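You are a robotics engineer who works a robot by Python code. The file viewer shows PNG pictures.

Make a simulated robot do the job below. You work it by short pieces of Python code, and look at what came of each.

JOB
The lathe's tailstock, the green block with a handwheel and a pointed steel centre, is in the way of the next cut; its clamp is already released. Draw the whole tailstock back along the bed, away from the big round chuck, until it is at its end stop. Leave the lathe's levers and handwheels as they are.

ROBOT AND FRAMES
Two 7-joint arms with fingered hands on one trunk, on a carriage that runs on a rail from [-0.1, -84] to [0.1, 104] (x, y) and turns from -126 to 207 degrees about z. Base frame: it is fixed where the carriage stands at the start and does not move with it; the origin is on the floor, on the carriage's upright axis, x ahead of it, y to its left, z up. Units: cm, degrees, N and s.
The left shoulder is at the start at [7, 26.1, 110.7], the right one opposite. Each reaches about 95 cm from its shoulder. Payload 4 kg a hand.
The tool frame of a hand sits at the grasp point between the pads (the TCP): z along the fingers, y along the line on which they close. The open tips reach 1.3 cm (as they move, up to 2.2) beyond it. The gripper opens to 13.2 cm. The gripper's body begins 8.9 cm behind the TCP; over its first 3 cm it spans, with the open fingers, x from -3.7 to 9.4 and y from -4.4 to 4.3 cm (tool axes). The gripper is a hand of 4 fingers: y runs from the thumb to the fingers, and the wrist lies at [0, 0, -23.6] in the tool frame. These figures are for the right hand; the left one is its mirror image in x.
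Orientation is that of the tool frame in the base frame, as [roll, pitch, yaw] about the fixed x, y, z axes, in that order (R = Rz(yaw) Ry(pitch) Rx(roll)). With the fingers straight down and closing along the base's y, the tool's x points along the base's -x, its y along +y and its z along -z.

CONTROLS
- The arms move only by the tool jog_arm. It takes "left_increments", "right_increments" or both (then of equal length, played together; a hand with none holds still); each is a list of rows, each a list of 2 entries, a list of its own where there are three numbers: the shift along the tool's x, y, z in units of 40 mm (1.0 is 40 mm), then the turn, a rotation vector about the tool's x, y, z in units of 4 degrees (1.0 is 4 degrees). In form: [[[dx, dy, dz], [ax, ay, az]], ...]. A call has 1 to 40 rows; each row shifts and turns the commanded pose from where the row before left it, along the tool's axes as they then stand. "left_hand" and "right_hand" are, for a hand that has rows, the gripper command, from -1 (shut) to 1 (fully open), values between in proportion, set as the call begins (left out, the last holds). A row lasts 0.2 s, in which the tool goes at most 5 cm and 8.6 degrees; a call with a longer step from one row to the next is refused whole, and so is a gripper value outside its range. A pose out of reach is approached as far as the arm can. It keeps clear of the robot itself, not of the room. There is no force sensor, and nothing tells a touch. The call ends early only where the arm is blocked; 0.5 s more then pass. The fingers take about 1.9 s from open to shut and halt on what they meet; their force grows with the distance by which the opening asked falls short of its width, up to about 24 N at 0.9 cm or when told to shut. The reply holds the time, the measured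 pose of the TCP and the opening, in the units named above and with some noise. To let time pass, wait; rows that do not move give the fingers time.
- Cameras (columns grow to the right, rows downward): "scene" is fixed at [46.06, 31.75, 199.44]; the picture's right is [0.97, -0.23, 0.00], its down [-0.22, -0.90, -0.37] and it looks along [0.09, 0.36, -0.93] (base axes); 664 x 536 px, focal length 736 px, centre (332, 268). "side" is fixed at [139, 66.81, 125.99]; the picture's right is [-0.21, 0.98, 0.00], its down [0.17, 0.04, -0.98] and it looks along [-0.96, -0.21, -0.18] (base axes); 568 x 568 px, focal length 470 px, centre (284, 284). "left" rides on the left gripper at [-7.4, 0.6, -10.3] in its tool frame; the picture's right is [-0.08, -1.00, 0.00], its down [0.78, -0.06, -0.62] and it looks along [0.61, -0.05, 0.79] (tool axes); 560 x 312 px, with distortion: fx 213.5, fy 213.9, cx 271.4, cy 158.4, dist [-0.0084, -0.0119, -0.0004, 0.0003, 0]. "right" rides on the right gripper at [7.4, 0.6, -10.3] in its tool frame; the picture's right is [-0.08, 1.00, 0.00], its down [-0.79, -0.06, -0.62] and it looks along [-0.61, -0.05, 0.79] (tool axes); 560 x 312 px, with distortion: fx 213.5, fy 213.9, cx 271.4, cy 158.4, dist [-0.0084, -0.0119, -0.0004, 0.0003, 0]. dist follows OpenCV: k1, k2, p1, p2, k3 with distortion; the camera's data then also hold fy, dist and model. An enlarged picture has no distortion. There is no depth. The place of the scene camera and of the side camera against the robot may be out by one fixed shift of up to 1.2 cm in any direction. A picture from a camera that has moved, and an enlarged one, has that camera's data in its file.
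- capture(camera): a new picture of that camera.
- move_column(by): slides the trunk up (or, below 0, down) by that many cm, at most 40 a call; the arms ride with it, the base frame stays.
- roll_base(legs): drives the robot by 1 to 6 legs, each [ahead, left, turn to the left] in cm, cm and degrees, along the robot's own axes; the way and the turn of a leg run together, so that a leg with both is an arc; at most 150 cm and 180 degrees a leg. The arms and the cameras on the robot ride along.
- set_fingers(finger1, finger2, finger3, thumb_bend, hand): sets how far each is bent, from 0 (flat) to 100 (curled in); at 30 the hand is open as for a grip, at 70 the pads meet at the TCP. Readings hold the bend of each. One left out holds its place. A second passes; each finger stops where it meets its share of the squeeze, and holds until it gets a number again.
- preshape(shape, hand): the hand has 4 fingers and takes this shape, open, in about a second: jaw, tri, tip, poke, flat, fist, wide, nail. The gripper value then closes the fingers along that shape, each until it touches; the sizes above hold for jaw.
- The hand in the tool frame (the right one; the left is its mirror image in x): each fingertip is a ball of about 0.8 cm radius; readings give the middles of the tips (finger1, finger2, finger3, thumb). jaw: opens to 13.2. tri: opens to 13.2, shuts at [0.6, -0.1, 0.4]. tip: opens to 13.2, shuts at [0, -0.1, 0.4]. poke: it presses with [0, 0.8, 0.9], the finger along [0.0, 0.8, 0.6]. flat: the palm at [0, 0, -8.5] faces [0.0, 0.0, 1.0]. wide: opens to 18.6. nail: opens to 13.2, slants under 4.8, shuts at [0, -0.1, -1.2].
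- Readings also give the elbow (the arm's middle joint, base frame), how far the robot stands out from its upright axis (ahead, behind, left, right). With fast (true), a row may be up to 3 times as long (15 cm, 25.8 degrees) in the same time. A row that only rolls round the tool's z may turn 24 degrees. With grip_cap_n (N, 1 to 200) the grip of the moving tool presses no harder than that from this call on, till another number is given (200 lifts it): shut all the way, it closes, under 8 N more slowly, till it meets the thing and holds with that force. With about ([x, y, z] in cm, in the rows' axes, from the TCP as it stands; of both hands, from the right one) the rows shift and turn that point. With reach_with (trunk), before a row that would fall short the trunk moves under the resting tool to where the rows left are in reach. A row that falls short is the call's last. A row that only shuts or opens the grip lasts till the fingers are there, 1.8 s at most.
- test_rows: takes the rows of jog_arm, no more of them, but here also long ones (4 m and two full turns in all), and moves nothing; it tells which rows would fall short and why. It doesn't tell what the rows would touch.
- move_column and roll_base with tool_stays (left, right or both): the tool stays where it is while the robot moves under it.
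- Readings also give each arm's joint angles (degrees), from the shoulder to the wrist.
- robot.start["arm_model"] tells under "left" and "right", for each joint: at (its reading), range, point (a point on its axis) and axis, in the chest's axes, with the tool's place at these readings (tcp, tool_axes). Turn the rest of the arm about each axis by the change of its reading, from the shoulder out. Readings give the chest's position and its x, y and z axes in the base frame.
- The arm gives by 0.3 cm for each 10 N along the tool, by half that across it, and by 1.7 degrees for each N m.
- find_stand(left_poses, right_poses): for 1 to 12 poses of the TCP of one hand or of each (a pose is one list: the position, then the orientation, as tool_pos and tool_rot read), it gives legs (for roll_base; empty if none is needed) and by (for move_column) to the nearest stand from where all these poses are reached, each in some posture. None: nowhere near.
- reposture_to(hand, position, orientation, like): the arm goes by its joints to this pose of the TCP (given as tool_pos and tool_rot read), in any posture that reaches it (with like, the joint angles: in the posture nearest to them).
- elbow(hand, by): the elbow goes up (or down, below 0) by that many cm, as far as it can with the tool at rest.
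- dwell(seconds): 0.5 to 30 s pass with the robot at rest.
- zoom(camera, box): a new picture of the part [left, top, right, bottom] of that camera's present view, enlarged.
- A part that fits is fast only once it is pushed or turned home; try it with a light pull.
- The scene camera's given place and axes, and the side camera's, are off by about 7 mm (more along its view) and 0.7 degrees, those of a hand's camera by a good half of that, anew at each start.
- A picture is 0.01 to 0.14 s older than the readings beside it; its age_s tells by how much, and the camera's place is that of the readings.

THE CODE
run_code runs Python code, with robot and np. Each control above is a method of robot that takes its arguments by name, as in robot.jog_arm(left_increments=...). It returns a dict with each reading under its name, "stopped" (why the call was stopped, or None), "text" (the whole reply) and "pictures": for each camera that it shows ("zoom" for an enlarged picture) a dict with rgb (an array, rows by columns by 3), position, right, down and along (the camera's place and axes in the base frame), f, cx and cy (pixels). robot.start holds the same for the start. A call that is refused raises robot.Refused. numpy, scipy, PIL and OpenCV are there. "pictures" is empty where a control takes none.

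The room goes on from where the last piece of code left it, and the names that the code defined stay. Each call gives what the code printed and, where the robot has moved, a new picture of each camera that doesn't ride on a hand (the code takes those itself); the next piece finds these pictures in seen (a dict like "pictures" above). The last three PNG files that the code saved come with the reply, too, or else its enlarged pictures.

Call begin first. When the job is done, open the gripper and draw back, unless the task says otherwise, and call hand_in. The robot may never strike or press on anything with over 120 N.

Request:
begin()

```text
The code runs in /workdir/runs/start0.
clock: 0.0
left_tool_pos: [29.56, 43.49, 123.58]
left_tool_rot: [-179.9, 0.0, 180.0]
left_opening: 13.13
left_shape: jaw
left_bend: [30.0, 30.0, 30.0, 30.0]
left_fingertips: [[-2.27, 7.38, 0.53], [-0.05, 7.33, 0.51], [2.28, 7.44, 0.46], [-0.05, -7.62, 0.38]]
left_joint angles: [18.0, 122.6, 16.4, 100.3, -48.8, 115.0, -70.7]
left_elbow: [3.3, 56.94, 131.1]
right_tool_pos: [57.82, 3.64, 126.39]
right_tool_rot: [180.0, 0.1, -180.0]
right_opening: 13.19
right_shape: jaw
right_bend: [30.0, 30.0, 30.0, 30.0]
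right_fingertips: [[2.25, 7.39, 0.58], [-0.04, 7.44, 0.55], [-2.29, 7.39, 0.5], [0.02, -7.49, 0.45]]
right_joint angles: [130.7, -10.9, -89.8, 38.5, 123.0, -115.2, -32.9]
right_elbow: [34.53, -15.84, 133.95]
trunk travel left (down, up): [-58.5, 35.5]
robot x, y, heading: [0.09, 0.05, 0.0]
stands out: [62.7, 21.9, 125.0, 105.1]
chest position: [0.02, -0.05, 110.68]
chest axes: [[1.0, 0.0, 0.0], [0.0, 1.0, 0.0], [0.0, 0.0, 1.0]]
at 0 s; pictures: scene, side
```

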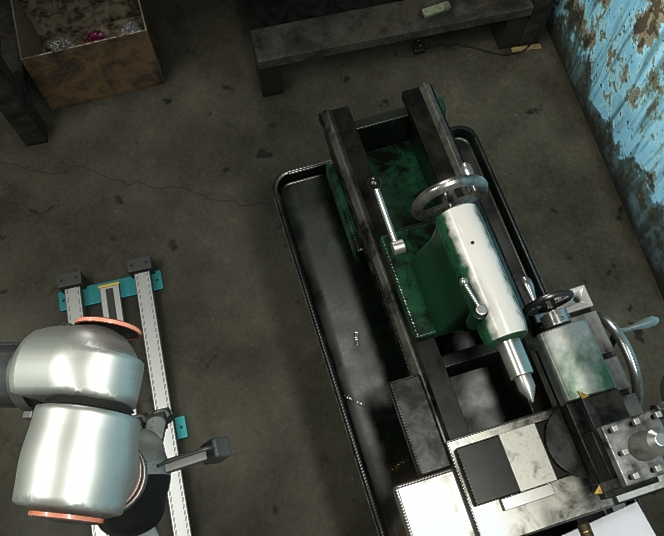

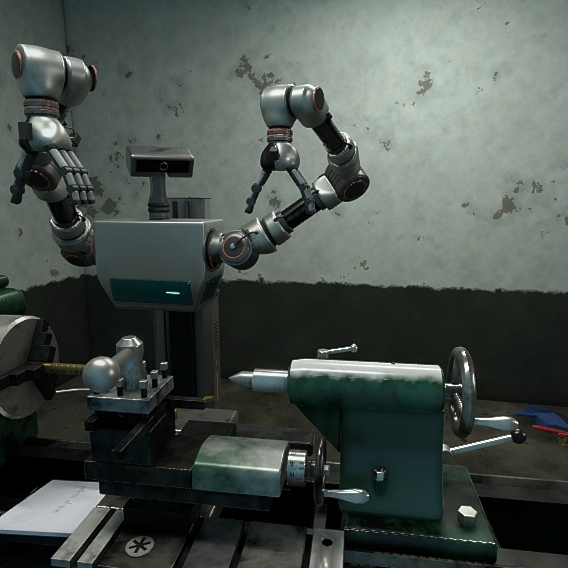

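```python
from PIL import Image
import numpy as np
def save(p,name,s=1):
    im=Image.fromarray(np.asarray(p['rgb']).astype('uint8'))
    if s!=1: im=im.resize((int(im.width*s),int(im.height*s)),Image.LANCZOS)
    im.save(name)
print(robot.start.keys())
print(robot.start['arm_model'])
S0=robot.start['pictures']
for k,v in S0.items(): print(k,{a:b for a,b in v.items() if a!='rgb'})
z1=robot.zoom(camera='scene',box=[300,70,580,420])['pictures']['zoom']; save(z1,'z1.png')
z2=robot.zoom(camera='side',box=[220,320,568,568])['pictures']['zoom']; save(z2,'z2.png')
print({a:b for a,b in z1.items() if a!='rgb'}, z1['rgb'].shape)
print({a:b for a,b in z2.items() if a!='rgb'}, z2['rgb'].shape)
r=robot.capture(camera='right')['pictures']['right']; save(r,'r.png',2)
```

```text
dict_keys(['stopped', 'text', 'clock', 'left_tool_pos', 'left_tool_rot', 'left_opening', 'left_shape', 'left_bend', 'left_fingertips', 'left_joint angles', 'left_elbow', 'right_tool_pos', 'right_tool_rot', 'right_opening', 'right_shape', 'right_bend', 'right_fingertips', 'right_joint angles', 'right_elbow', 'trunk travel left (down, up)', 'robot x, y, heading', 'stands out', 'chest position', 'chest axes', 'pictures', 'arm_model'])
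{'left': {'at': [17.97, 122.55, 16.41, 100.29, -48.81, 115.0, -70.67], 'range': [[-66.0, 170.0], [-23.0, 147.0], [-147.0, 147.0], [2.0, 144.0], [-164.0, 164.0], [-115.0, 115.0], [-172.0, 172.0]], 'point': [[7.0, 18.79, 0.0], [7.0, 26.1, 0.0], [5.14, 35.52, 5.72], [3.44, 57.03, 20.71], [12.44, 56.37, 27.05], [29.51, 43.52, 36.54], [29.51, 43.52, 31.04]], 'axis': [[0.0, -1.0, 0.0], [0.9512, 0.0, 0.3086], [0.166, -0.8429, -0.5118], [0.5182, 0.5162, -0.682], [-0.8552, 0.3001, -0.4227], [0.3311, 0.9436, 0.0001], [0.0, -0.0001, 1.0]], 'slides': [False, False, False, False, False, False, False], 'tcp': [29.51, 43.52, 12.91], 'tool_axes': [[-1.0, 0.0001, 0.0], [0.0001, 1.0, 0.0001], [0.0, 0.0001, -1.0]]}, 'right': {'at': [130.75, -10.91, -89.83, 38.53, 123.05, -115.17, -32.9], 'range': [[-66.0, 170.0], [-23.0, 147.0], [-147.0, 147.0], [2.0, 144.0], [-164.0, 164.0], [-115.0, 115.0], [-172.0, 172.0]], 'point': [[7.0, -18.8, 0.0], [7.0, -26.11, 0.0], [15.32, -23.99, 7.16], [34.26, -15.98, 23.5], [41.27, -9.98, 29.55], [57.74, 3.57, 39.12], [57.75, 3.57, 33.62]], 'axis': [[0.0, -1.0, 0.0], [0.6527, 0.0, -0.7576], [0.7439, 0.1893, 0.6409], [-0.6523, -0.003, 0.758], [0.4914, 0.7598, 0.4258], [0.8395, -0.5434, 0.0008], [0.001, 0.0001, -1.0]], 'slides': [False, False, False, False, False, False, False], 'tcp': [57.77, 3.57, 15.49], 'tool_axes': [[-1.0, 0.0002, -0.001], [0.0002, 1.0, 0.0001], [0.001, 0.0001, -1.0]]}}
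scene {'position': array([ 46.06,  31.75, 199.44]), 'right': array([ 0.9723, -0.2337,  0.    ]), 'down': array([-0.2174, -0.9044, -0.3671]), 'along': array([ 0.0858,  0.3569, -0.9302]), 'f': 736.3, 'cx': 332.0, 'cy': 268.0, 'age_s': 0.121}
right {'position': array([ 50.35,   4.17, 136.45]), 'right': array([ 7.77e-02,  9.97e-01, -4.00e-04]), 'down': array([ 0.7844, -0.0608,  0.6172]), 'along': array([ 0.6153, -0.0482, -0.7868]), 'f': 213.5, 'cx': 271.4, 'cy': 158.4, 'fy': 213.9, 'dist': array([-0.0084, -0.0119, -0.0004,  0.0003,  0.    ]), 'model': 'radial', 'age_s': 0.107}
left {'position': array([ 36.95,  44.14, 133.86]), 'right': array([ 7.930e-02, -9.968e-01, -6.000e-04]), 'down': array([-0.7837, -0.0627,  0.6179]), 'along': array([-0.6161, -0.0486, -0.7863]), 'f': 213.5, 'cx': 271.4, 'cy': 158.4, 'fy': 213.9, 'dist': array([-0.0084, -0.0119, -0.0004,  0.0003,  0.    ]), 'model': 'radial', 'age_s': 0.106}
side {'position': array([139.  ,  66.81, 125.99]), 'right': array([-0.2087,  0.978 ,  0.    ]), 'down': array([ 0.1745,  0.0372, -0.984 ]), 'along': array([-0.9623, -0.2054, -0.1784]), 'f': 470.3, 'cx': 284.0, 'cy': 284.0, 'age_s': 0.095}
{'position': array([ 46.06,  31.75, 199.44]), 'right': array([ 0.9723, -0.2337,  0.    ]), 'down': array([-0.2174, -0.9044, -0.3671]), 'along': array([ 0.0858,  0.3569, -0.9302]), 'f': 1127.6, 'cx': 166.6, 'cy': 303.2, 'age_s': 0.121} (536, 664, 3)
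{'position': array([139.  ,  66.81, 125.99]), 'right': array([-0.2087,  0.978 ,  0.    ]), 'down': array([ 0.1745,  0.0372, -0.984 ]), 'along': array([-0.9623, -0.2054, -0.1784]), 'f': 767.6, 'cx': 104.5, 'cy': 104.5, 'age_s': 0.095} (568, 568, 3)
at 0 s; pictures: z1.png, z2.png, r.png
```

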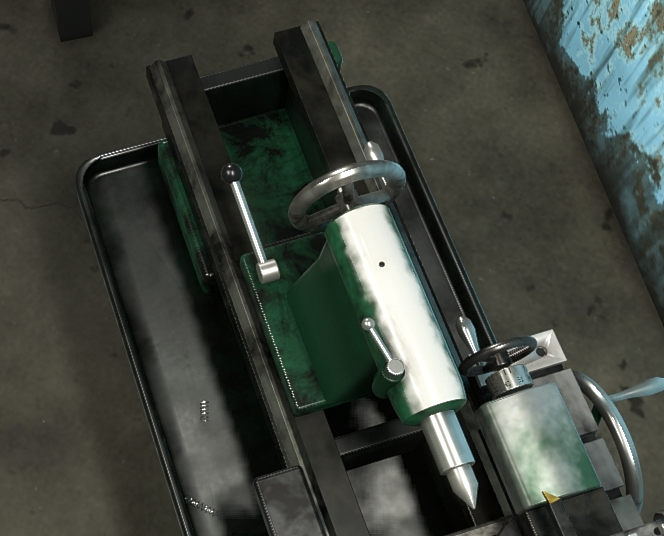

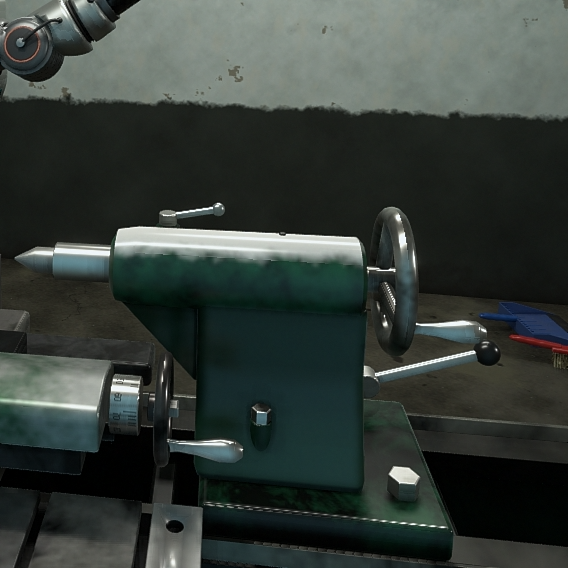

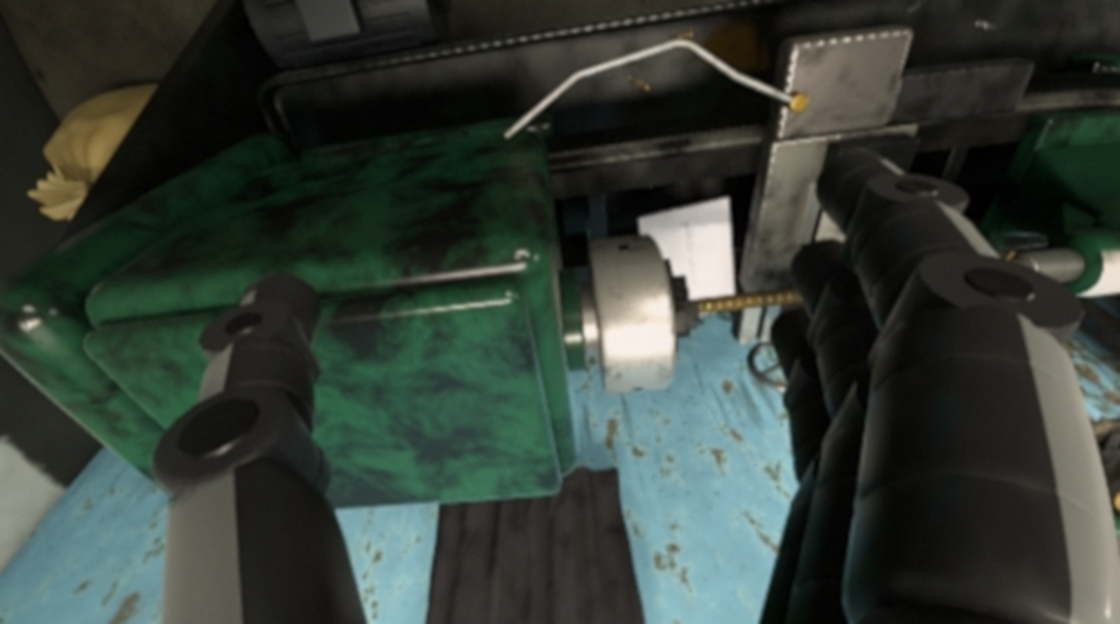

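```python
def ray(p,u,v):
    fy=p.get('fy',p['f'])
    x=(u-p['cx'])/p['f']; y=(v-p['cy'])/fy
    if 'dist' in p and p['dist'] is not None:
        import cv2
        K=np.array([[p['f'],0,p['cx']],[0,fy,p['cy']],[0,0,1]])
        q=cv2.undistortPoints(np.array([[[u,v]]],float),K,np.array(p['dist']))[0,0]; x,y=q
    d=np.array(p['along'])+x*np.array(p['right'])+y*np.array(p['down'])
    return np.array(p['position'],float),d/np.linalg.norm(d)
def tri(*obs):
    A=np.zeros((3,3));b=np.zeros(3);rs=[]
    for p,u,v in obs:
        o,d=ray(p,u,v);M=np.eye(3)-np.outer(d,d);A+=M;b+=M@o;rs.append((o,M))
    X=np.linalg.solve(A,b)
    return X.round(2),[round(float(np.linalg.norm(M@(X-o))),2) for o,M in rs]
def onz(p,u,v,z):
    o,d=ray(p,u,v);return (o+d*(z-o[2])/d[2]).round(2)
def proj(p,X):
    d=np.array(X,float)-np.array(p['position']);z=d@p['along']
    return (p['cx']+p['f']*(d@p['right'])/z, p['cy']+p.get('fy',p['f'])*(d@p['down'])/z)
print('tip',tri((z1,474,509),(z2,15,258)))
print('quill lock ball',tri((z1,368,324),(z2,219,209)))
print('quill lock hub top',tri((z1,395,367),(z2,168,212)))
print('clamp ball',tri((z1,232,173),(z2,487,353)))
print('oil',tri((z1,381.5,264),(z2,283,233)))
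print('handle tip',tri((z1,371,143),(z2,487,332)))
print('topslide handle tip',tri((z1,462,317),(z2,243,452)))
z3=robot.zoom(camera='scene',box=[300,70,470,210])['pictures']['zoom']; save(z3,'z3.png',1.5)
z4=robot.zoom(camera='scene',box=[360,160,560,420])['pictures']['zoom']; save(z4,'z4.png',1.5)
z5=robot.zoom(camera='side',box=[420,420,568,568])['pictures']['zoom']; save(z5,'z5.png',1.5)
```

```text
tip (array([ 76.91,  44.91, 100.13]), [0.42, 0.42])
quill lock ball (array([ 71.98,  62.58, 104.25]), [0.49, 0.49])
quill lock hub top (array([ 73.13,  58.13, 104.06]), [0.46, 0.46])
clamp ball (array([66.71, 87.41, 90.19]), [0.5, 0.5])
oil (array([ 75.2 ,  68.2 , 103.52]), [0.47, 0.47])
handle tip (array([79.89, 83.38, 98.36]), [0.56, 0.56])
topslide handle tip (array([85.68, 65.65, 89.71]), [0.48, 0.48])
at 0 s; pictures: z3.png, z4.png, z5.png
```

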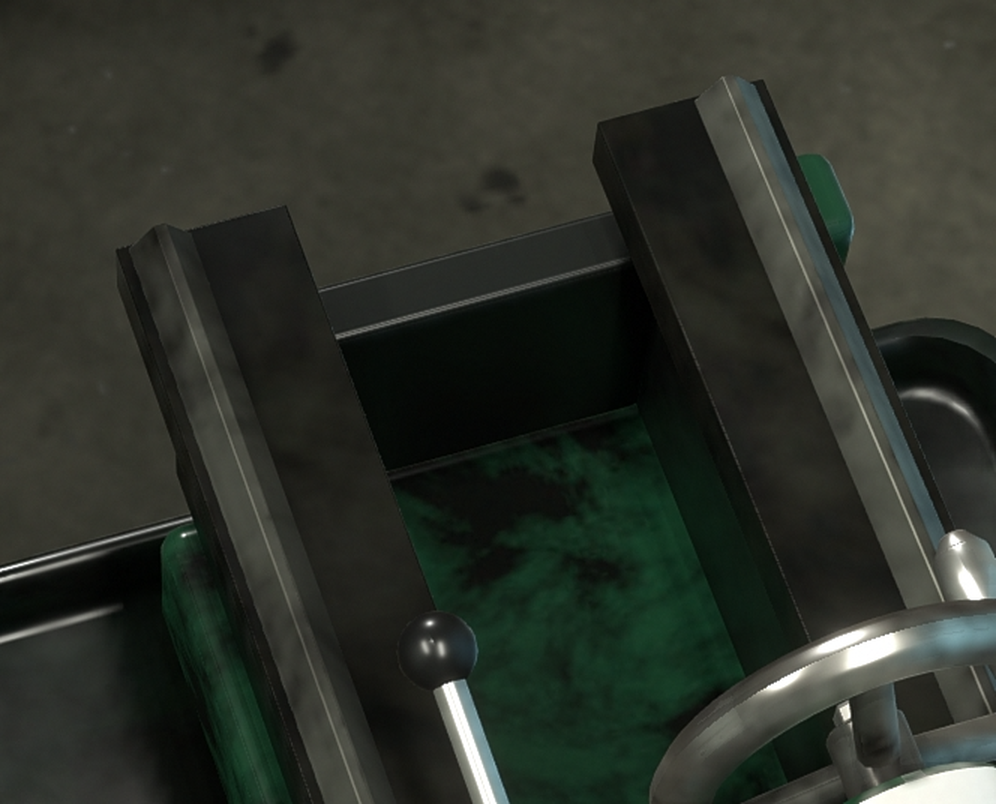

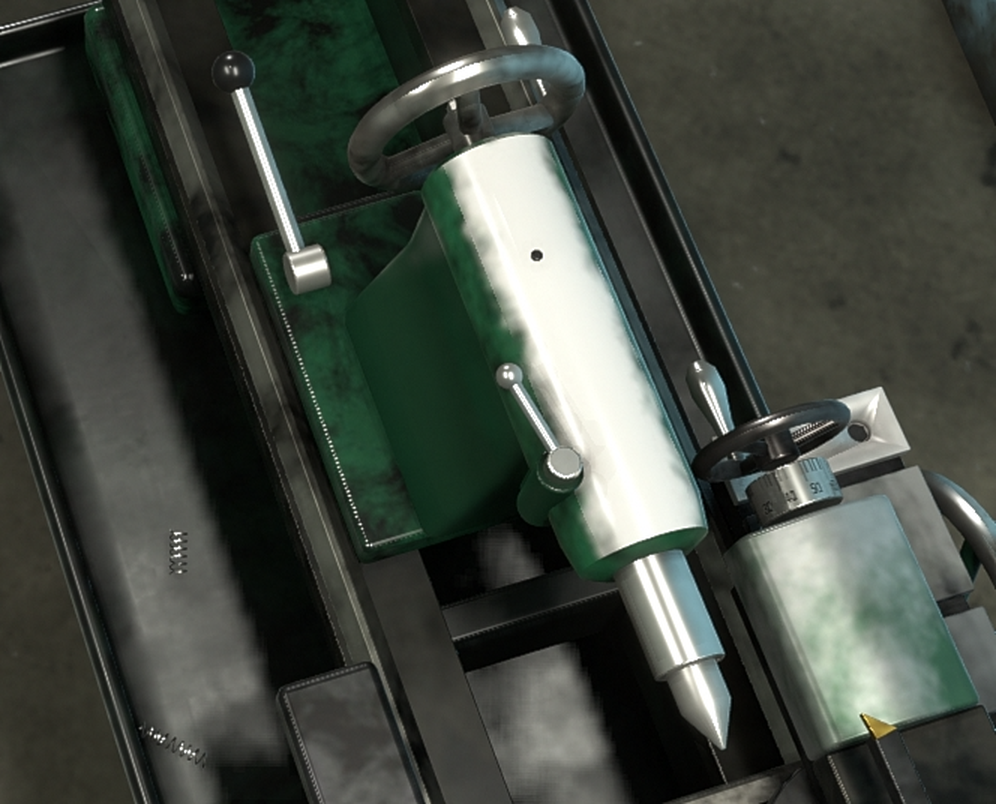

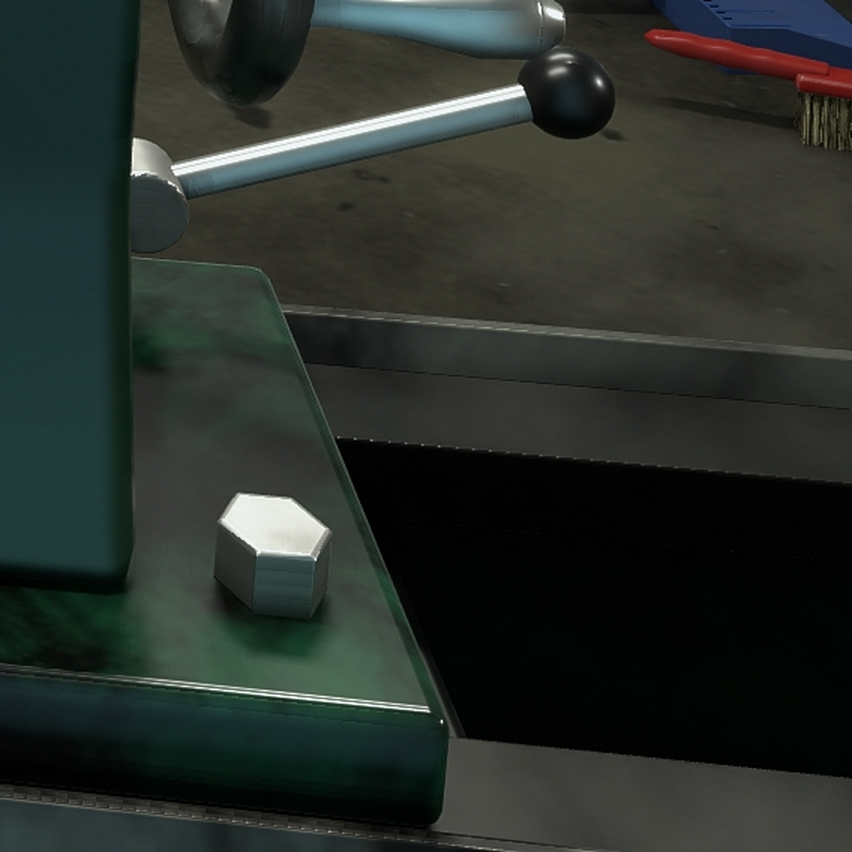

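```python
c=tri((z4,256/1.5,238/1.5),(z5,260/1.5,268/1.5)); print('base rear-near corner',c)
zb=c[0][2]
print('base front-near top',onz(z4,368/1.5,547/1.5,zb))
print('base rear far top',onz(z5,440/1.5,715/1.5,zb))
for zz in (zb-2,zb-3,zb-4):
    print(zz,'base rear far bottom',onz(z5,435/1.5,825/1.5,zz))
    print(' bed end pts',[onz(z3,u/1.5,v/1.5,zz) for u,v in [(117,250),(287,207),(598,124),(763,80)]])
    print(' near rail inner edge',[onz(z3,u/1.5,v/1.5,zz) for u,v in [(287,207),(435,608)]],[onz(z4,u/1.5,v/1.5,zz) for u,v in [(420,552),(497,800)]], 'side',[onz(z5,u/1.5,v/1.5,zz) for u,v in [(337,437),(850,482)]])
print('clamp hub',tri((z4,307/1.5,268/1.5),(z5,155/1.5,195/1.5)))
print('barrel front top',tri((z4,650/1.5,540/1.5),(z2,119,229)))
print('barrel rear top',tri((z4,500/1.5,137/1.5),(z2,358,238)))
print('wheel top',tri((z4,480/1.5,62/1.5),(z2,394,214)))
print('quill end top',tri((z4,700/1.5,660/1.5),(z2,56,243)))
l=robot.capture(camera='left')['pictures']['left']; save(l,'l.png',2)
z6=robot.zoom(camera='side',box=[200,330,400,530])['pictures']['zoom']; save(z6,'z6.png',1.5)
z7=robot.zoom(camera='side',box=[0,0,400,400])['pictures']['zoom']; save(z7,'z7.png',1.5)
```

```text
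base rear-near corner (array([66.34, 80.17, 84.02]), [0.53, 0.53])
base front-near top [67.48 61.06 84.02]
base rear far top [83.25 81.73 84.02]
82.02 base rear far bottom [84.09 81.6  82.02]
 bed end pts [array([ 61.72, 107.56,  82.02]), array([ 67.5 , 107.87,  82.02]), array([ 78.24, 108.6 ,  82.02]), array([ 84.02, 108.99,  82.02])]
 near rail inner edge [array([ 67.5 , 107.87,  82.02]), array([68.43, 92.4 , 82.02])] [array([70.47, 60.66, 82.02]), array([70.58, 47.08, 82.02])] side [array([70.4 , 82.08, 82.02]), array([69.63, 94.5 , 82.02])]
81.02 base rear far bottom [82.84 81.94 81.02]
 bed end pts [array([ 61.85, 108.21,  81.02]), array([ 67.68, 108.52,  81.02]), array([ 78.52, 109.25,  81.02]), array([ 84.34, 109.65,  81.02])]
 near rail inner edge [array([ 67.68, 108.52,  81.02]), array([68.63, 92.92, 81.02])] [array([70.68, 60.9 , 81.02]), array([70.78, 47.21, 81.02])] side [array([68.84, 82.42, 81.02]), array([68.06, 95.13, 81.02])]
80.02 base rear far bottom [81.59 82.28 80.02]
 bed end pts [array([ 61.99, 108.86,  80.02]), array([ 67.86, 109.17,  80.02]), array([ 78.79, 109.91,  80.02]), array([ 84.67, 110.31,  80.02])]
 near rail inner edge [array([ 67.86, 109.17,  80.02]), array([68.82, 93.43, 80.02])] [array([70.89, 61.15, 80.02]), array([70.99, 47.34, 80.02])] side [array([67.28, 82.77, 80.02]), array([66.48, 95.76, 80.02])]
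clamp hub (array([68.08, 76.87, 86.75]), [0.71, 0.71])
barrel front top (array([ 75.95,  54.13, 103.15]), [0.52, 0.52])
barrel rear top (array([ 75.38,  74.29, 103.6 ]), [0.44, 0.44])
wheel top (array([ 74.97,  77.15, 105.76]), [0.33, 0.33])
quill end top (array([ 76.74,  48.68, 101.76]), [0.44, 0.44])
at 0 s; pictures: l.png, z6.png, z7.png
```

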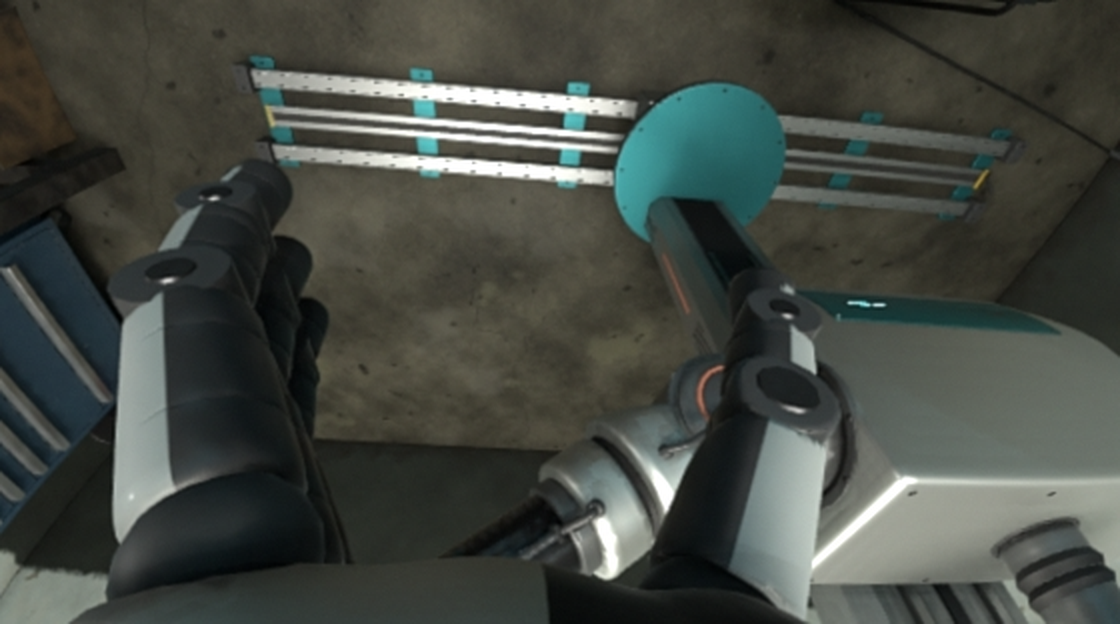

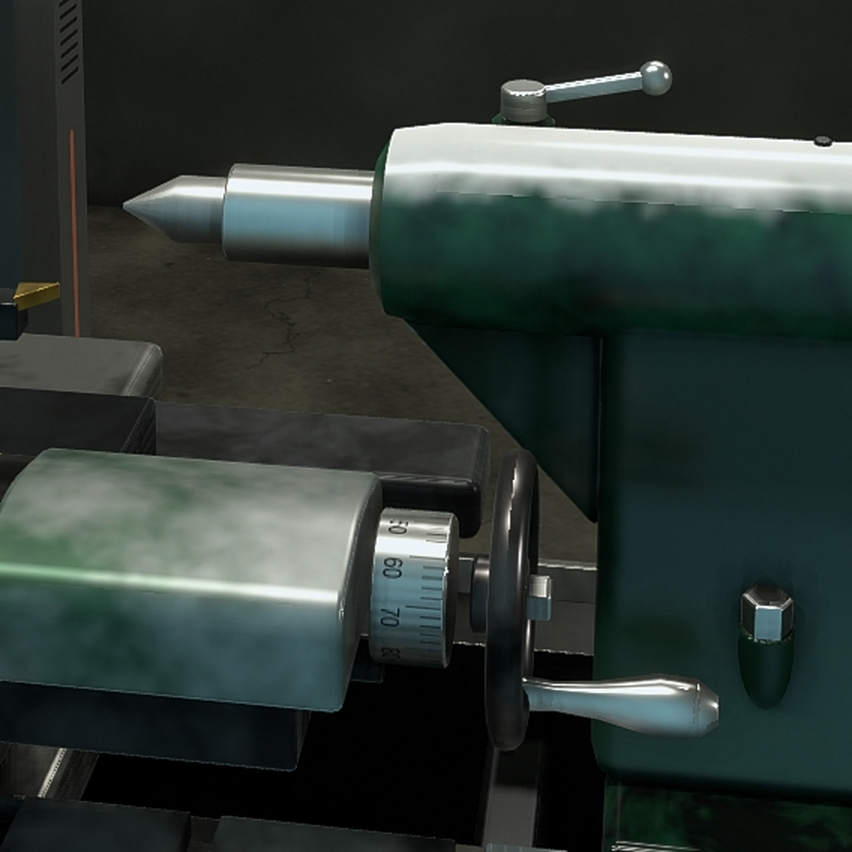

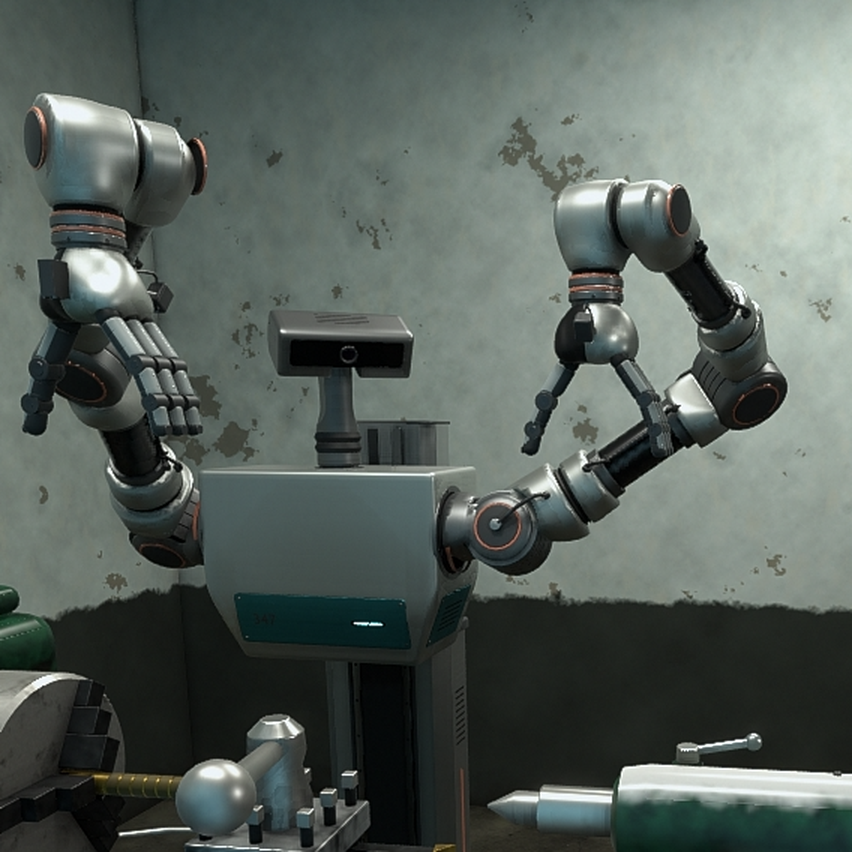

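```python
from scipy.spatial.transform import Rotation as Rot
ang=np.radians(3.6)
A=np.array([-np.sin(ang),np.cos(ang),0]); B=np.array([np.cos(ang),np.sin(ang),0]); Z=np.array([0,0,1.])
Rg=np.column_stack([A,B,-Z]); print(np.linalg.det(Rg))
eg=Rot.from_matrix(Rg).as_euler('xyz',degrees=True); print(eg)
G=np.array([75.3,69,100.])
poses=[list(G+s*A+h*Z)+list(eg) for s,h in [(0,15),(0,0),(14,0),(29,0),(29,15)]]
poses=[[float(x) for x in p] for p in poses]
r=robot.find_stand(left_poses=poses); print(r['text'])
```

```text
1.0
[180.    0.   93.6]
legs: [[0.05, 59.92, 0.0], [0.0, 0.0, -30.0]]
by: 20.0
at 0 s; pictures: scene, side
```

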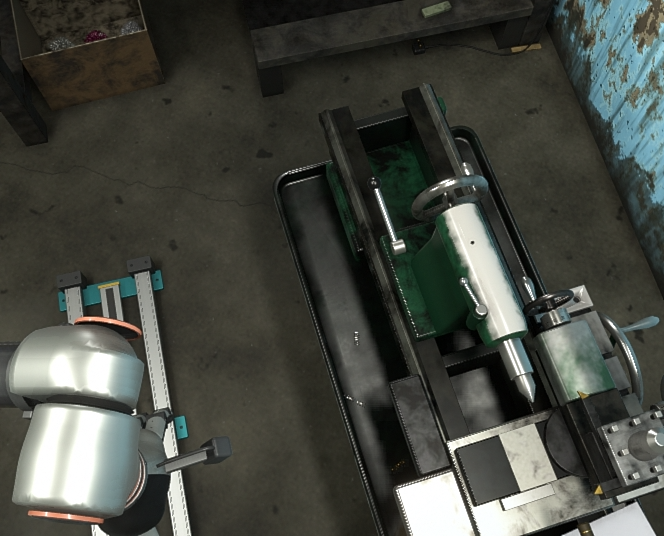

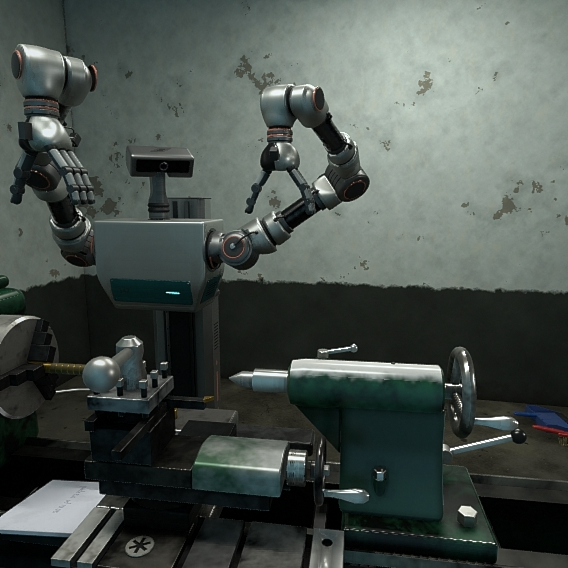

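```python
def show(r,keys=('stopped','clock','left_tool_pos','left_tool_rot','left_opening','left_bend','left_joint angles','left_elbow','right_tool_pos','right_tool_rot','robot x, y, heading','chest position')):
    for k in keys:
        if k in r: print(k,':',r[k])
r=robot.move_column(by=15); show(r,('stopped','chest position'))
r=robot.roll_base(legs=[[0.05,60,0],[0,0,-30]]); print(r['text'])
```

```text
stopped : None
chest position : [0.06, 0.04, 125.73]
clock: 7.4
left_tool_pos: [47.4, 83.14, 138.53]
left_tool_rot: [-179.9, -0.2, 149.9]
left_opening: 13.13
left_shape: jaw
left_bend: [30.0, 30.0, 30.0, 30.0]
left_fingertips: [[-2.27, 7.38, 0.53], [-0.05, 7.33, 0.51], [2.28, 7.44, 0.46], [-0.05, -7.62, 0.38]]
left_joint angles: [18.0, 122.7, 16.4, 100.2, -48.8, 115.0, -70.8]
left_elbow: [31.86, 107.9, 146.53]
right_tool_pos: [51.67, 34.39, 141.15]
right_tool_rot: [-180.0, 0.2, 149.9]
right_opening: 13.19
right_shape: jaw
right_bend: [30.0, 30.0, 30.0, 30.0]
right_fingertips: [[2.25, 7.39, 0.58], [-0.04, 7.44, 0.55], [-2.29, 7.39, 0.5], [0.02, -7.49, 0.45]]
right_joint angles: [130.8, -11.0, -89.8, 38.3, 123.0, -115.2, -33.0]
right_elbow: [21.19, 29.11, 149.1]
trunk travel left (down, up): [-73.4, 20.6]
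robot x, y, heading: [0.0, 60.18, -30.2]
stands out: [93.4, 43.0, 65.1, 149.1]
chest position: [0.0, 60.27, 125.74]
chest axes: [[0.8649, -0.5019, 0.0004], [0.5019, 0.8649, -0.0009], [0.0001, 0.001, 1.0]]
at 7 s; pictures: scene, side
```

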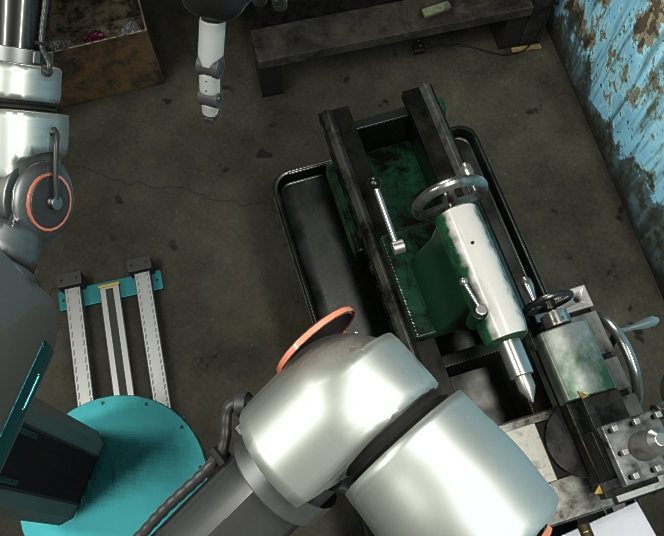

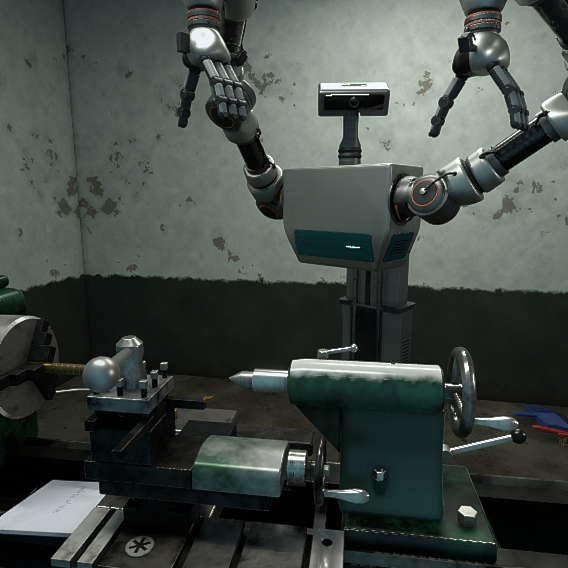

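```python
last=r
def pose(r,h='left'):
    return np.array(r[h+'_tool_pos'],float),Rot.from_euler('xyz',r[h+'_tool_rot'],degrees=True).as_matrix()
def mkrows(p0,R0,p1,R1,step=2.5,astep=5.,n=None):
    rv=Rot.from_matrix(R0.T@R1).as_rotvec()
    if n is None: n=int(max(1,np.ceil(np.linalg.norm(p1-p0)/step),np.ceil(np.degrees(np.linalg.norm(rv))/astep)))
    rows=[];R=R0.copy();dR=Rot.from_rotvec(rv/n).as_matrix()
    for i in range(n):
        rows.append([[float(x) for x in R.T@((p1-p0)/n)/4],[float(x) for x in np.degrees(rv/n)/4]]);R=R@dR
    return rows
pr,Rr=pose(last,'right')
rr=mkrows(pr,Rr,np.array([36,14,128.]),Rr)
print(robot.test_rows(right_increments=rr)['text'])
pl,Rl=pose(last)
H=G+18*Z
rl=mkrows(pl,Rl,H,Rg)
rl2=rl+mkrows(H,Rg,G,Rg,n=4)+mkrows(G,Rg,G+29*A,Rg,n=8)
print(len(rl2)); print(robot.test_rows(left_increments=rl2)['text'])
```

```text
every row is in reach
right fingertips at the last pose, as now bent (base frame): [[37.8, 21.5, 127.6], [39.8, 20.3, 127.6], [41.8, 19.2, 127.6], [32.3, 7.5, 127.7]]
27
every row is in reach
left fingertips at the last pose, as now bent (base frame): [[81.1, 96.0, 99.7], [81.0, 98.3, 99.7], [80.8, 100.6, 99.7], [66.0, 97.3, 99.8]]
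at 7 s; pictures: scene, side
```

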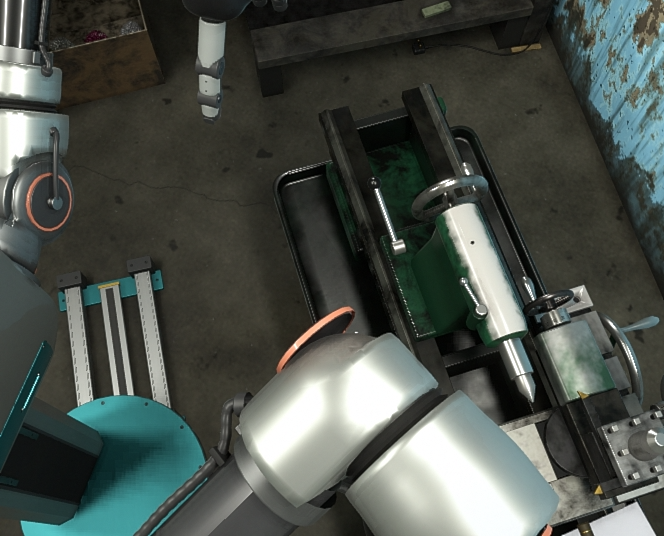

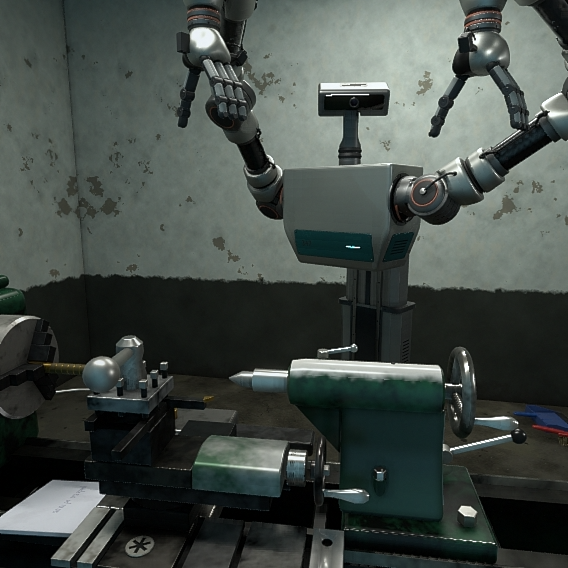

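```python
r=robot.jog_arm(right_increments=rr); show(r,('stopped','right_tool_pos'))
pl,Rl=pose(r)
r=robot.jog_arm(left_increments=mkrows(pl,Rl,H,Rg)); show(r); last=r
l1=robot.capture(camera='left')['pictures']['left']; save(l1,'l.png',2)
print({a:b for a,b in l1.items() if a!='rgb'})
```

```text
stopped : None
right_tool_pos : [36.04, 13.91, 128.13]
stopped : None
clock : 13.9
left_tool_pos : [75.1, 69.04, 118.09]
left_tool_rot : [179.6, -0.1, 93.8]
left_opening : 13.13
left_bend : [30.0, 30.0, 30.0, 30.0]
left_joint angles : [-42.8, 135.5, 28.4, 68.4, -51.8, 81.9, -142.8]
left_elbow : [49.74, 90.14, 144.39]
right_tool_pos : [36.02, 13.94, 128.17]
right_tool_rot : [-180.0, 0.2, 149.8]
robot x, y, heading : [0.0, 60.17, -30.3]
chest position : [-0.01, 60.21, 125.78]
{'position': array([ 76.18,  61.6 , 128.26]), 'right': array([-0.99  , -0.1412, -0.0081]), 'down': array([-0.1161,  0.7789,  0.6164]), 'along': array([-0.0807,  0.6111, -0.7875]), 'f': 213.5, 'cx': 271.4, 'cy': 158.4, 'fy': 213.9, 'dist': array([-0.0084, -0.0119, -0.0004,  0.0003,  0.    ]), 'model': 'radial', 'age_s': 0.117}
at 14 s; pictures: scene, side, l.png
```

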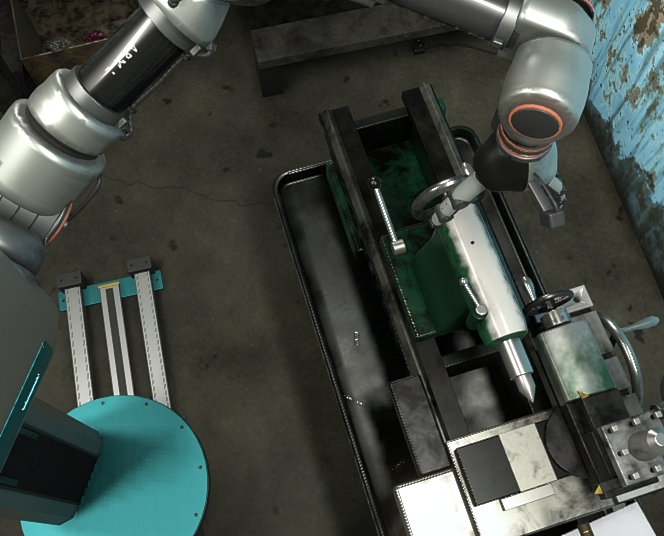

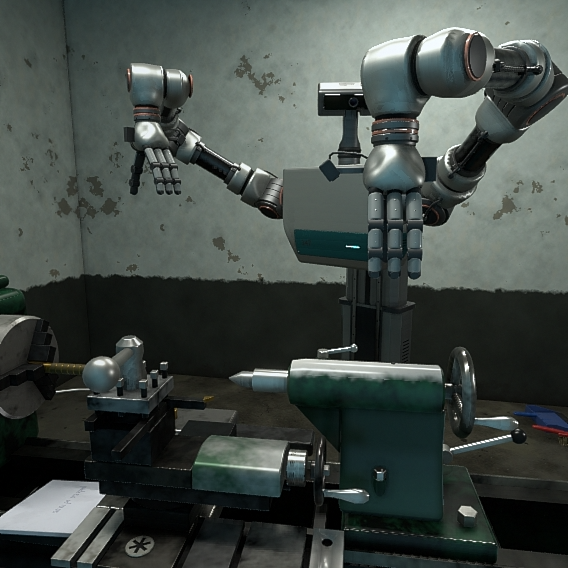

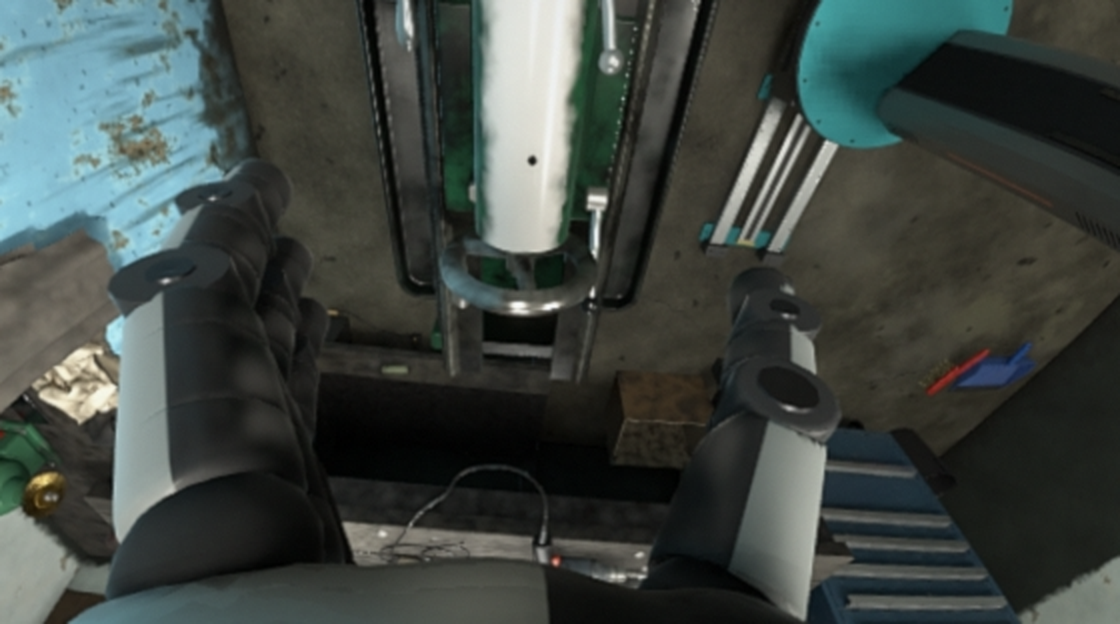

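```python
print('oil',tri((z1,381.5,264),(z2,283,233),(l1,532/2,160/2)), onz(l1,266,80,103.5))
print('ball',tri((z1,368,324),(z2,219,209),(l1,611/2,62/2)), onz(l1,305.5,31,104.25))
print('barrel edges',[onz(l1,u/2,v/2,100) for u,v in [(472,20),(597,20),(476,200),(572,200)]])
print('wheel',onz(l1,520/2,305/2,105.8))
print('bed end',[onz(l1,u/2,v/2,81.1) for u,v in [(447,376),(480,377),(551,379),(583,381)]])
pl,Rl=pose(last)
r=robot.jog_arm(left_increments=mkrows(pl,Rl,G+9*Z,Rg,step=2)); show(r); last=r
l2=robot.capture(camera='left')['pictures']['left']; save(l2,'l.png',2)
z=robot.zoom(camera='side',box=[280,230,520,470])['pictures']['zoom']; save(z,'zs.png',1.5)
```

```text
oil (array([ 75.55,  68.64, 103.67]), [0.98, 0.14, 0.95]) [ 75.86  69.64 103.5 ]
ball (array([ 72.34,  63.14, 104.19]), [1.02, 0.32, 1.06]) [ 72.65  64.14 104.25]
barrel edges [array([ 80.03,  63.71, 100.  ]), array([ 73.26,  62.74, 100.  ]), array([ 79.32,  74.05, 100.  ]), array([ 72.73,  73.09, 100.  ])]
wheel [ 75.49  78.28 105.8 ]
bed end [array([ 84.63, 112.16,  81.1 ]), array([ 79.46, 111.6 ,  81.1 ]), array([ 68.3 , 110.36,  81.1 ]), array([ 63.21, 110.05,  81.1 ])]
stopped : None
clock : 15.4
left_tool_pos : [75.47, 68.94, 108.74]
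left_tool_rot : [-179.8, 0.1, 93.3]
left_opening : 13.13
left_bend : [30.0, 30.0, 30.0, 30.0]
left_joint angles : [-50.0, 133.7, 27.2, 72.0, -53.3, 72.1, -141.8]
left_elbow : [51.47, 90.75, 140.71]
right_tool_pos : [36.07, 13.89, 128.14]
right_tool_rot : [-180.0, 0.2, 149.8]
robot x, y, heading : [0.0, 60.17, -30.3]
chest position : [0.01, 60.07, 125.64]
at 15 s; pictures: scene, side, l.png, zs.png
```

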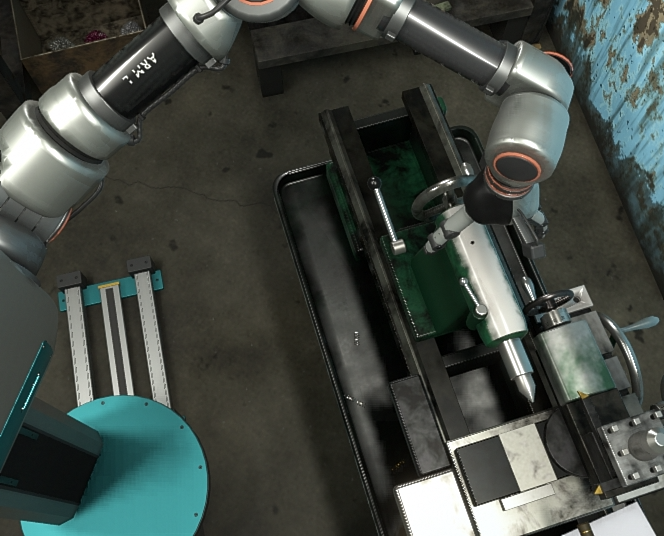

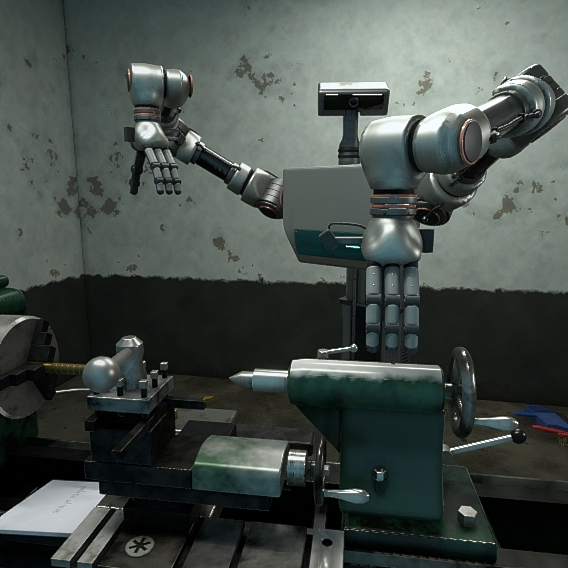

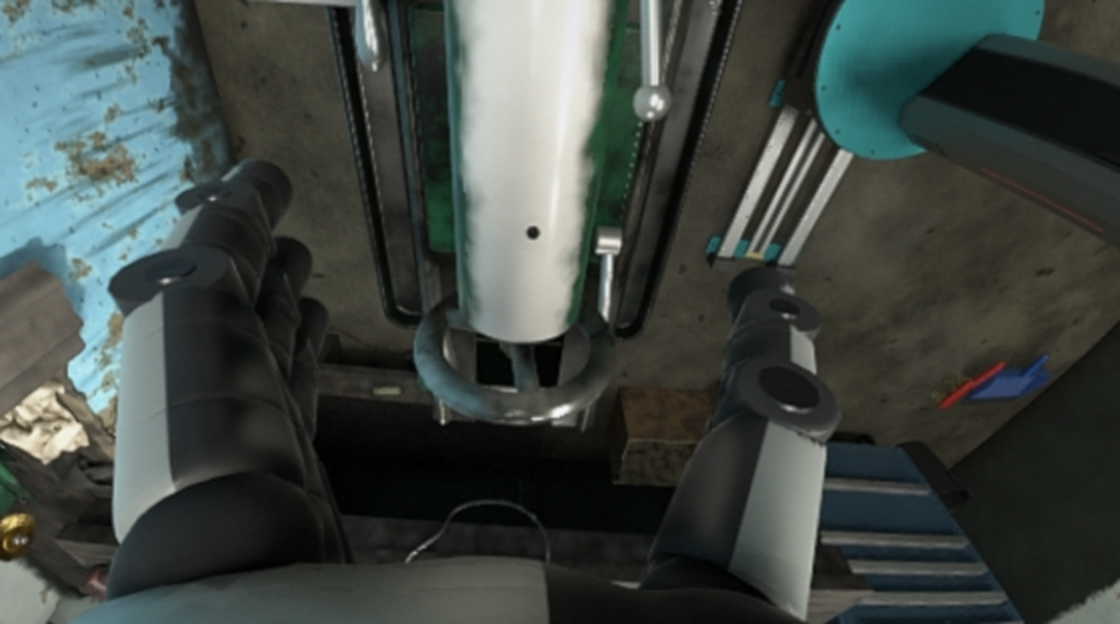

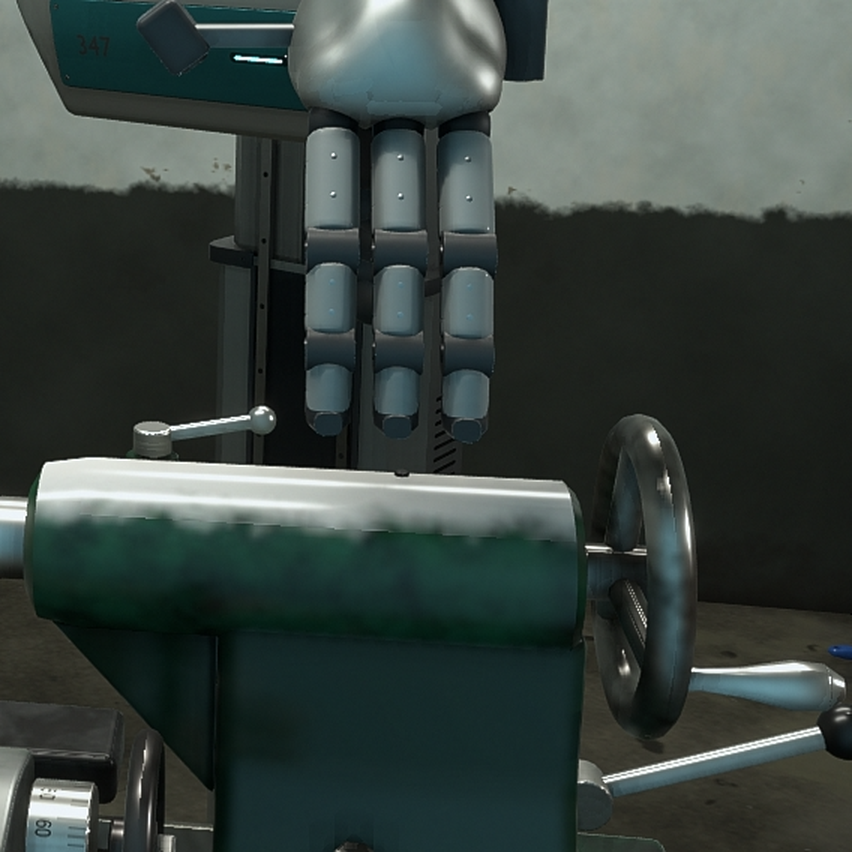

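```python
print('oil hand',tri((l1,266,80),(l2,266.3,116.3)), onz(l2,266.3,116.3,103.5))
print('ball hand',tri((l1,305.5,31),(l2,326,51.5)), onz(l2,326,51.5,104.25))
print('barrel edges',[onz(l2,u/2,v/2,100) for u,v in [(446,40),(626,40),(457,270),(588,270)]])
print('wheel',onz(l2,515/2,408/2,105.8))
pl,Rl=pose(last)
tips=[pl+Rl@np.array(t) for t in last['left_fingertips']]
for t in tips: print(t.round(2), np.round(np.array(proj(z,t))*1.5), np.round(proj(seen['scene'],t),1))
zc=robot.zoom(camera='scene',box=[400,170,560,310])['pictures']['zoom']; save(zc,'zc.png',1.5)
print(np.round(np.array(proj(zc,tips[3]))*1.5))
```

```text
oil hand (array([ 75.75,  70.01, 102.3 ]), [0.09, 0.09]) [ 75.72  69.38 103.5 ]
ball hand (array([ 72.63,  64.03, 104.42]), [0.11, 0.11]) [ 72.53  63.96 104.25]
barrel edges [array([ 79.8 ,  63.61, 100.  ]), array([ 73.03,  62.68, 100.  ]), array([ 79.22,  73.82, 100.  ]), array([ 72.41,  72.89, 100.  ])]
wheel [ 75.53  77.44 105.8 ]
[ 82.97  67.1  108.19] [365. 419.] [534.  220.5]
[ 82.79  69.31 108.2 ] [431. 421.] [527.5 206.6]
[ 82.76  71.64 108.25] [503. 424.] [521.9 191.8]
[ 67.86  68.45 108.39] [400. 308.] [425.3 234.7]
[184. 372.]
at 15 s; pictures: zc.png
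```

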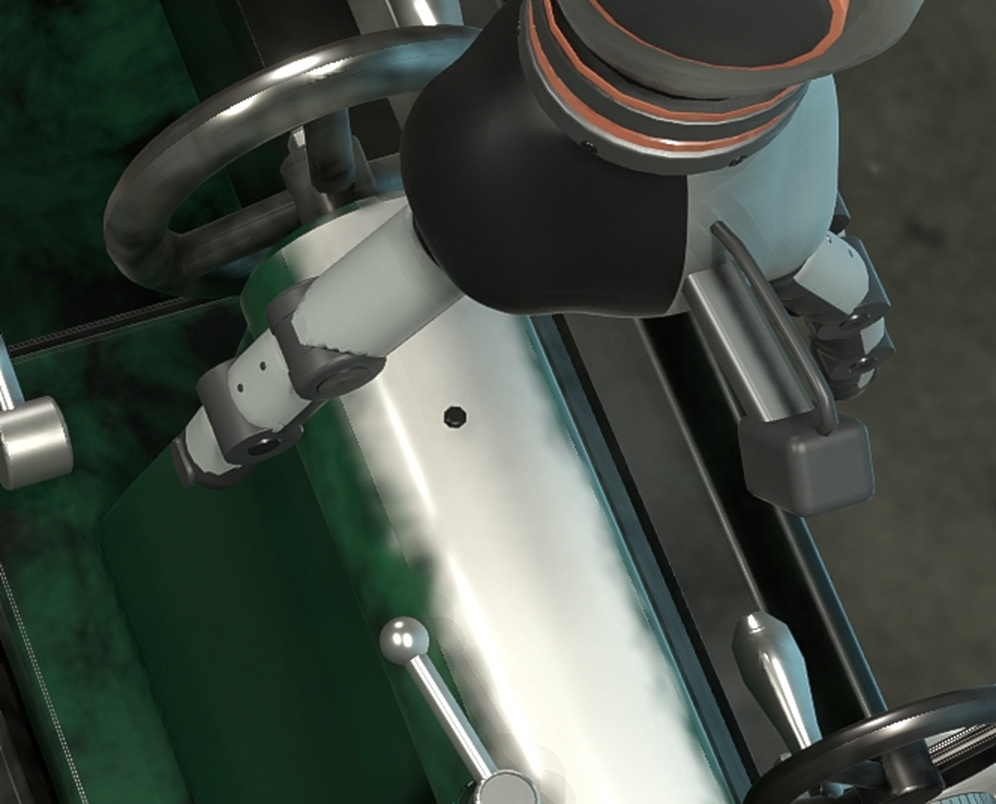

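```python
G=np.array([76.05,68.6,100.9])
pl,Rl=pose(last)
r=robot.jog_arm(left_increments=mkrows(pl,Rl,G,Rg,step=1.0)+[[[0,0,0],[0,0,0]]]*2); show(r); last=r
l3=robot.capture(camera='left')['pictures']['left']; save(l3,'l.png',2)
z=robot.zoom(camera='side',box=[280,230,520,470])['pictures']['zoom']; save(z,'zs.png',1.5)
zc=robot.zoom(camera='scene',box=[400,170,560,310])['pictures']['zoom']; save(zc,'zc.png',1.5)
```

```text
stopped : None
clock : 17.6
left_tool_pos : [75.98, 68.71, 100.98]
left_tool_rot : [-179.8, 0.1, 93.3]
left_opening : 13.13
left_bend : [30.0, 30.0, 30.0, 30.0]
left_joint angles : [-58.4, 134.0, 27.0, 71.4, -53.4, 64.0, -142.0]
left_elbow : [53.1, 89.27, 137.54]
right_tool_pos : [36.04, 13.87, 128.14]
right_tool_rot : [-180.0, 0.2, 149.8]
robot x, y, heading : [0.0, 60.17, -30.3]
chest position : [-0.02, 60.05, 125.64]
at 18 s; pictures: scene, side, l.png, zs.png, zc.png
```

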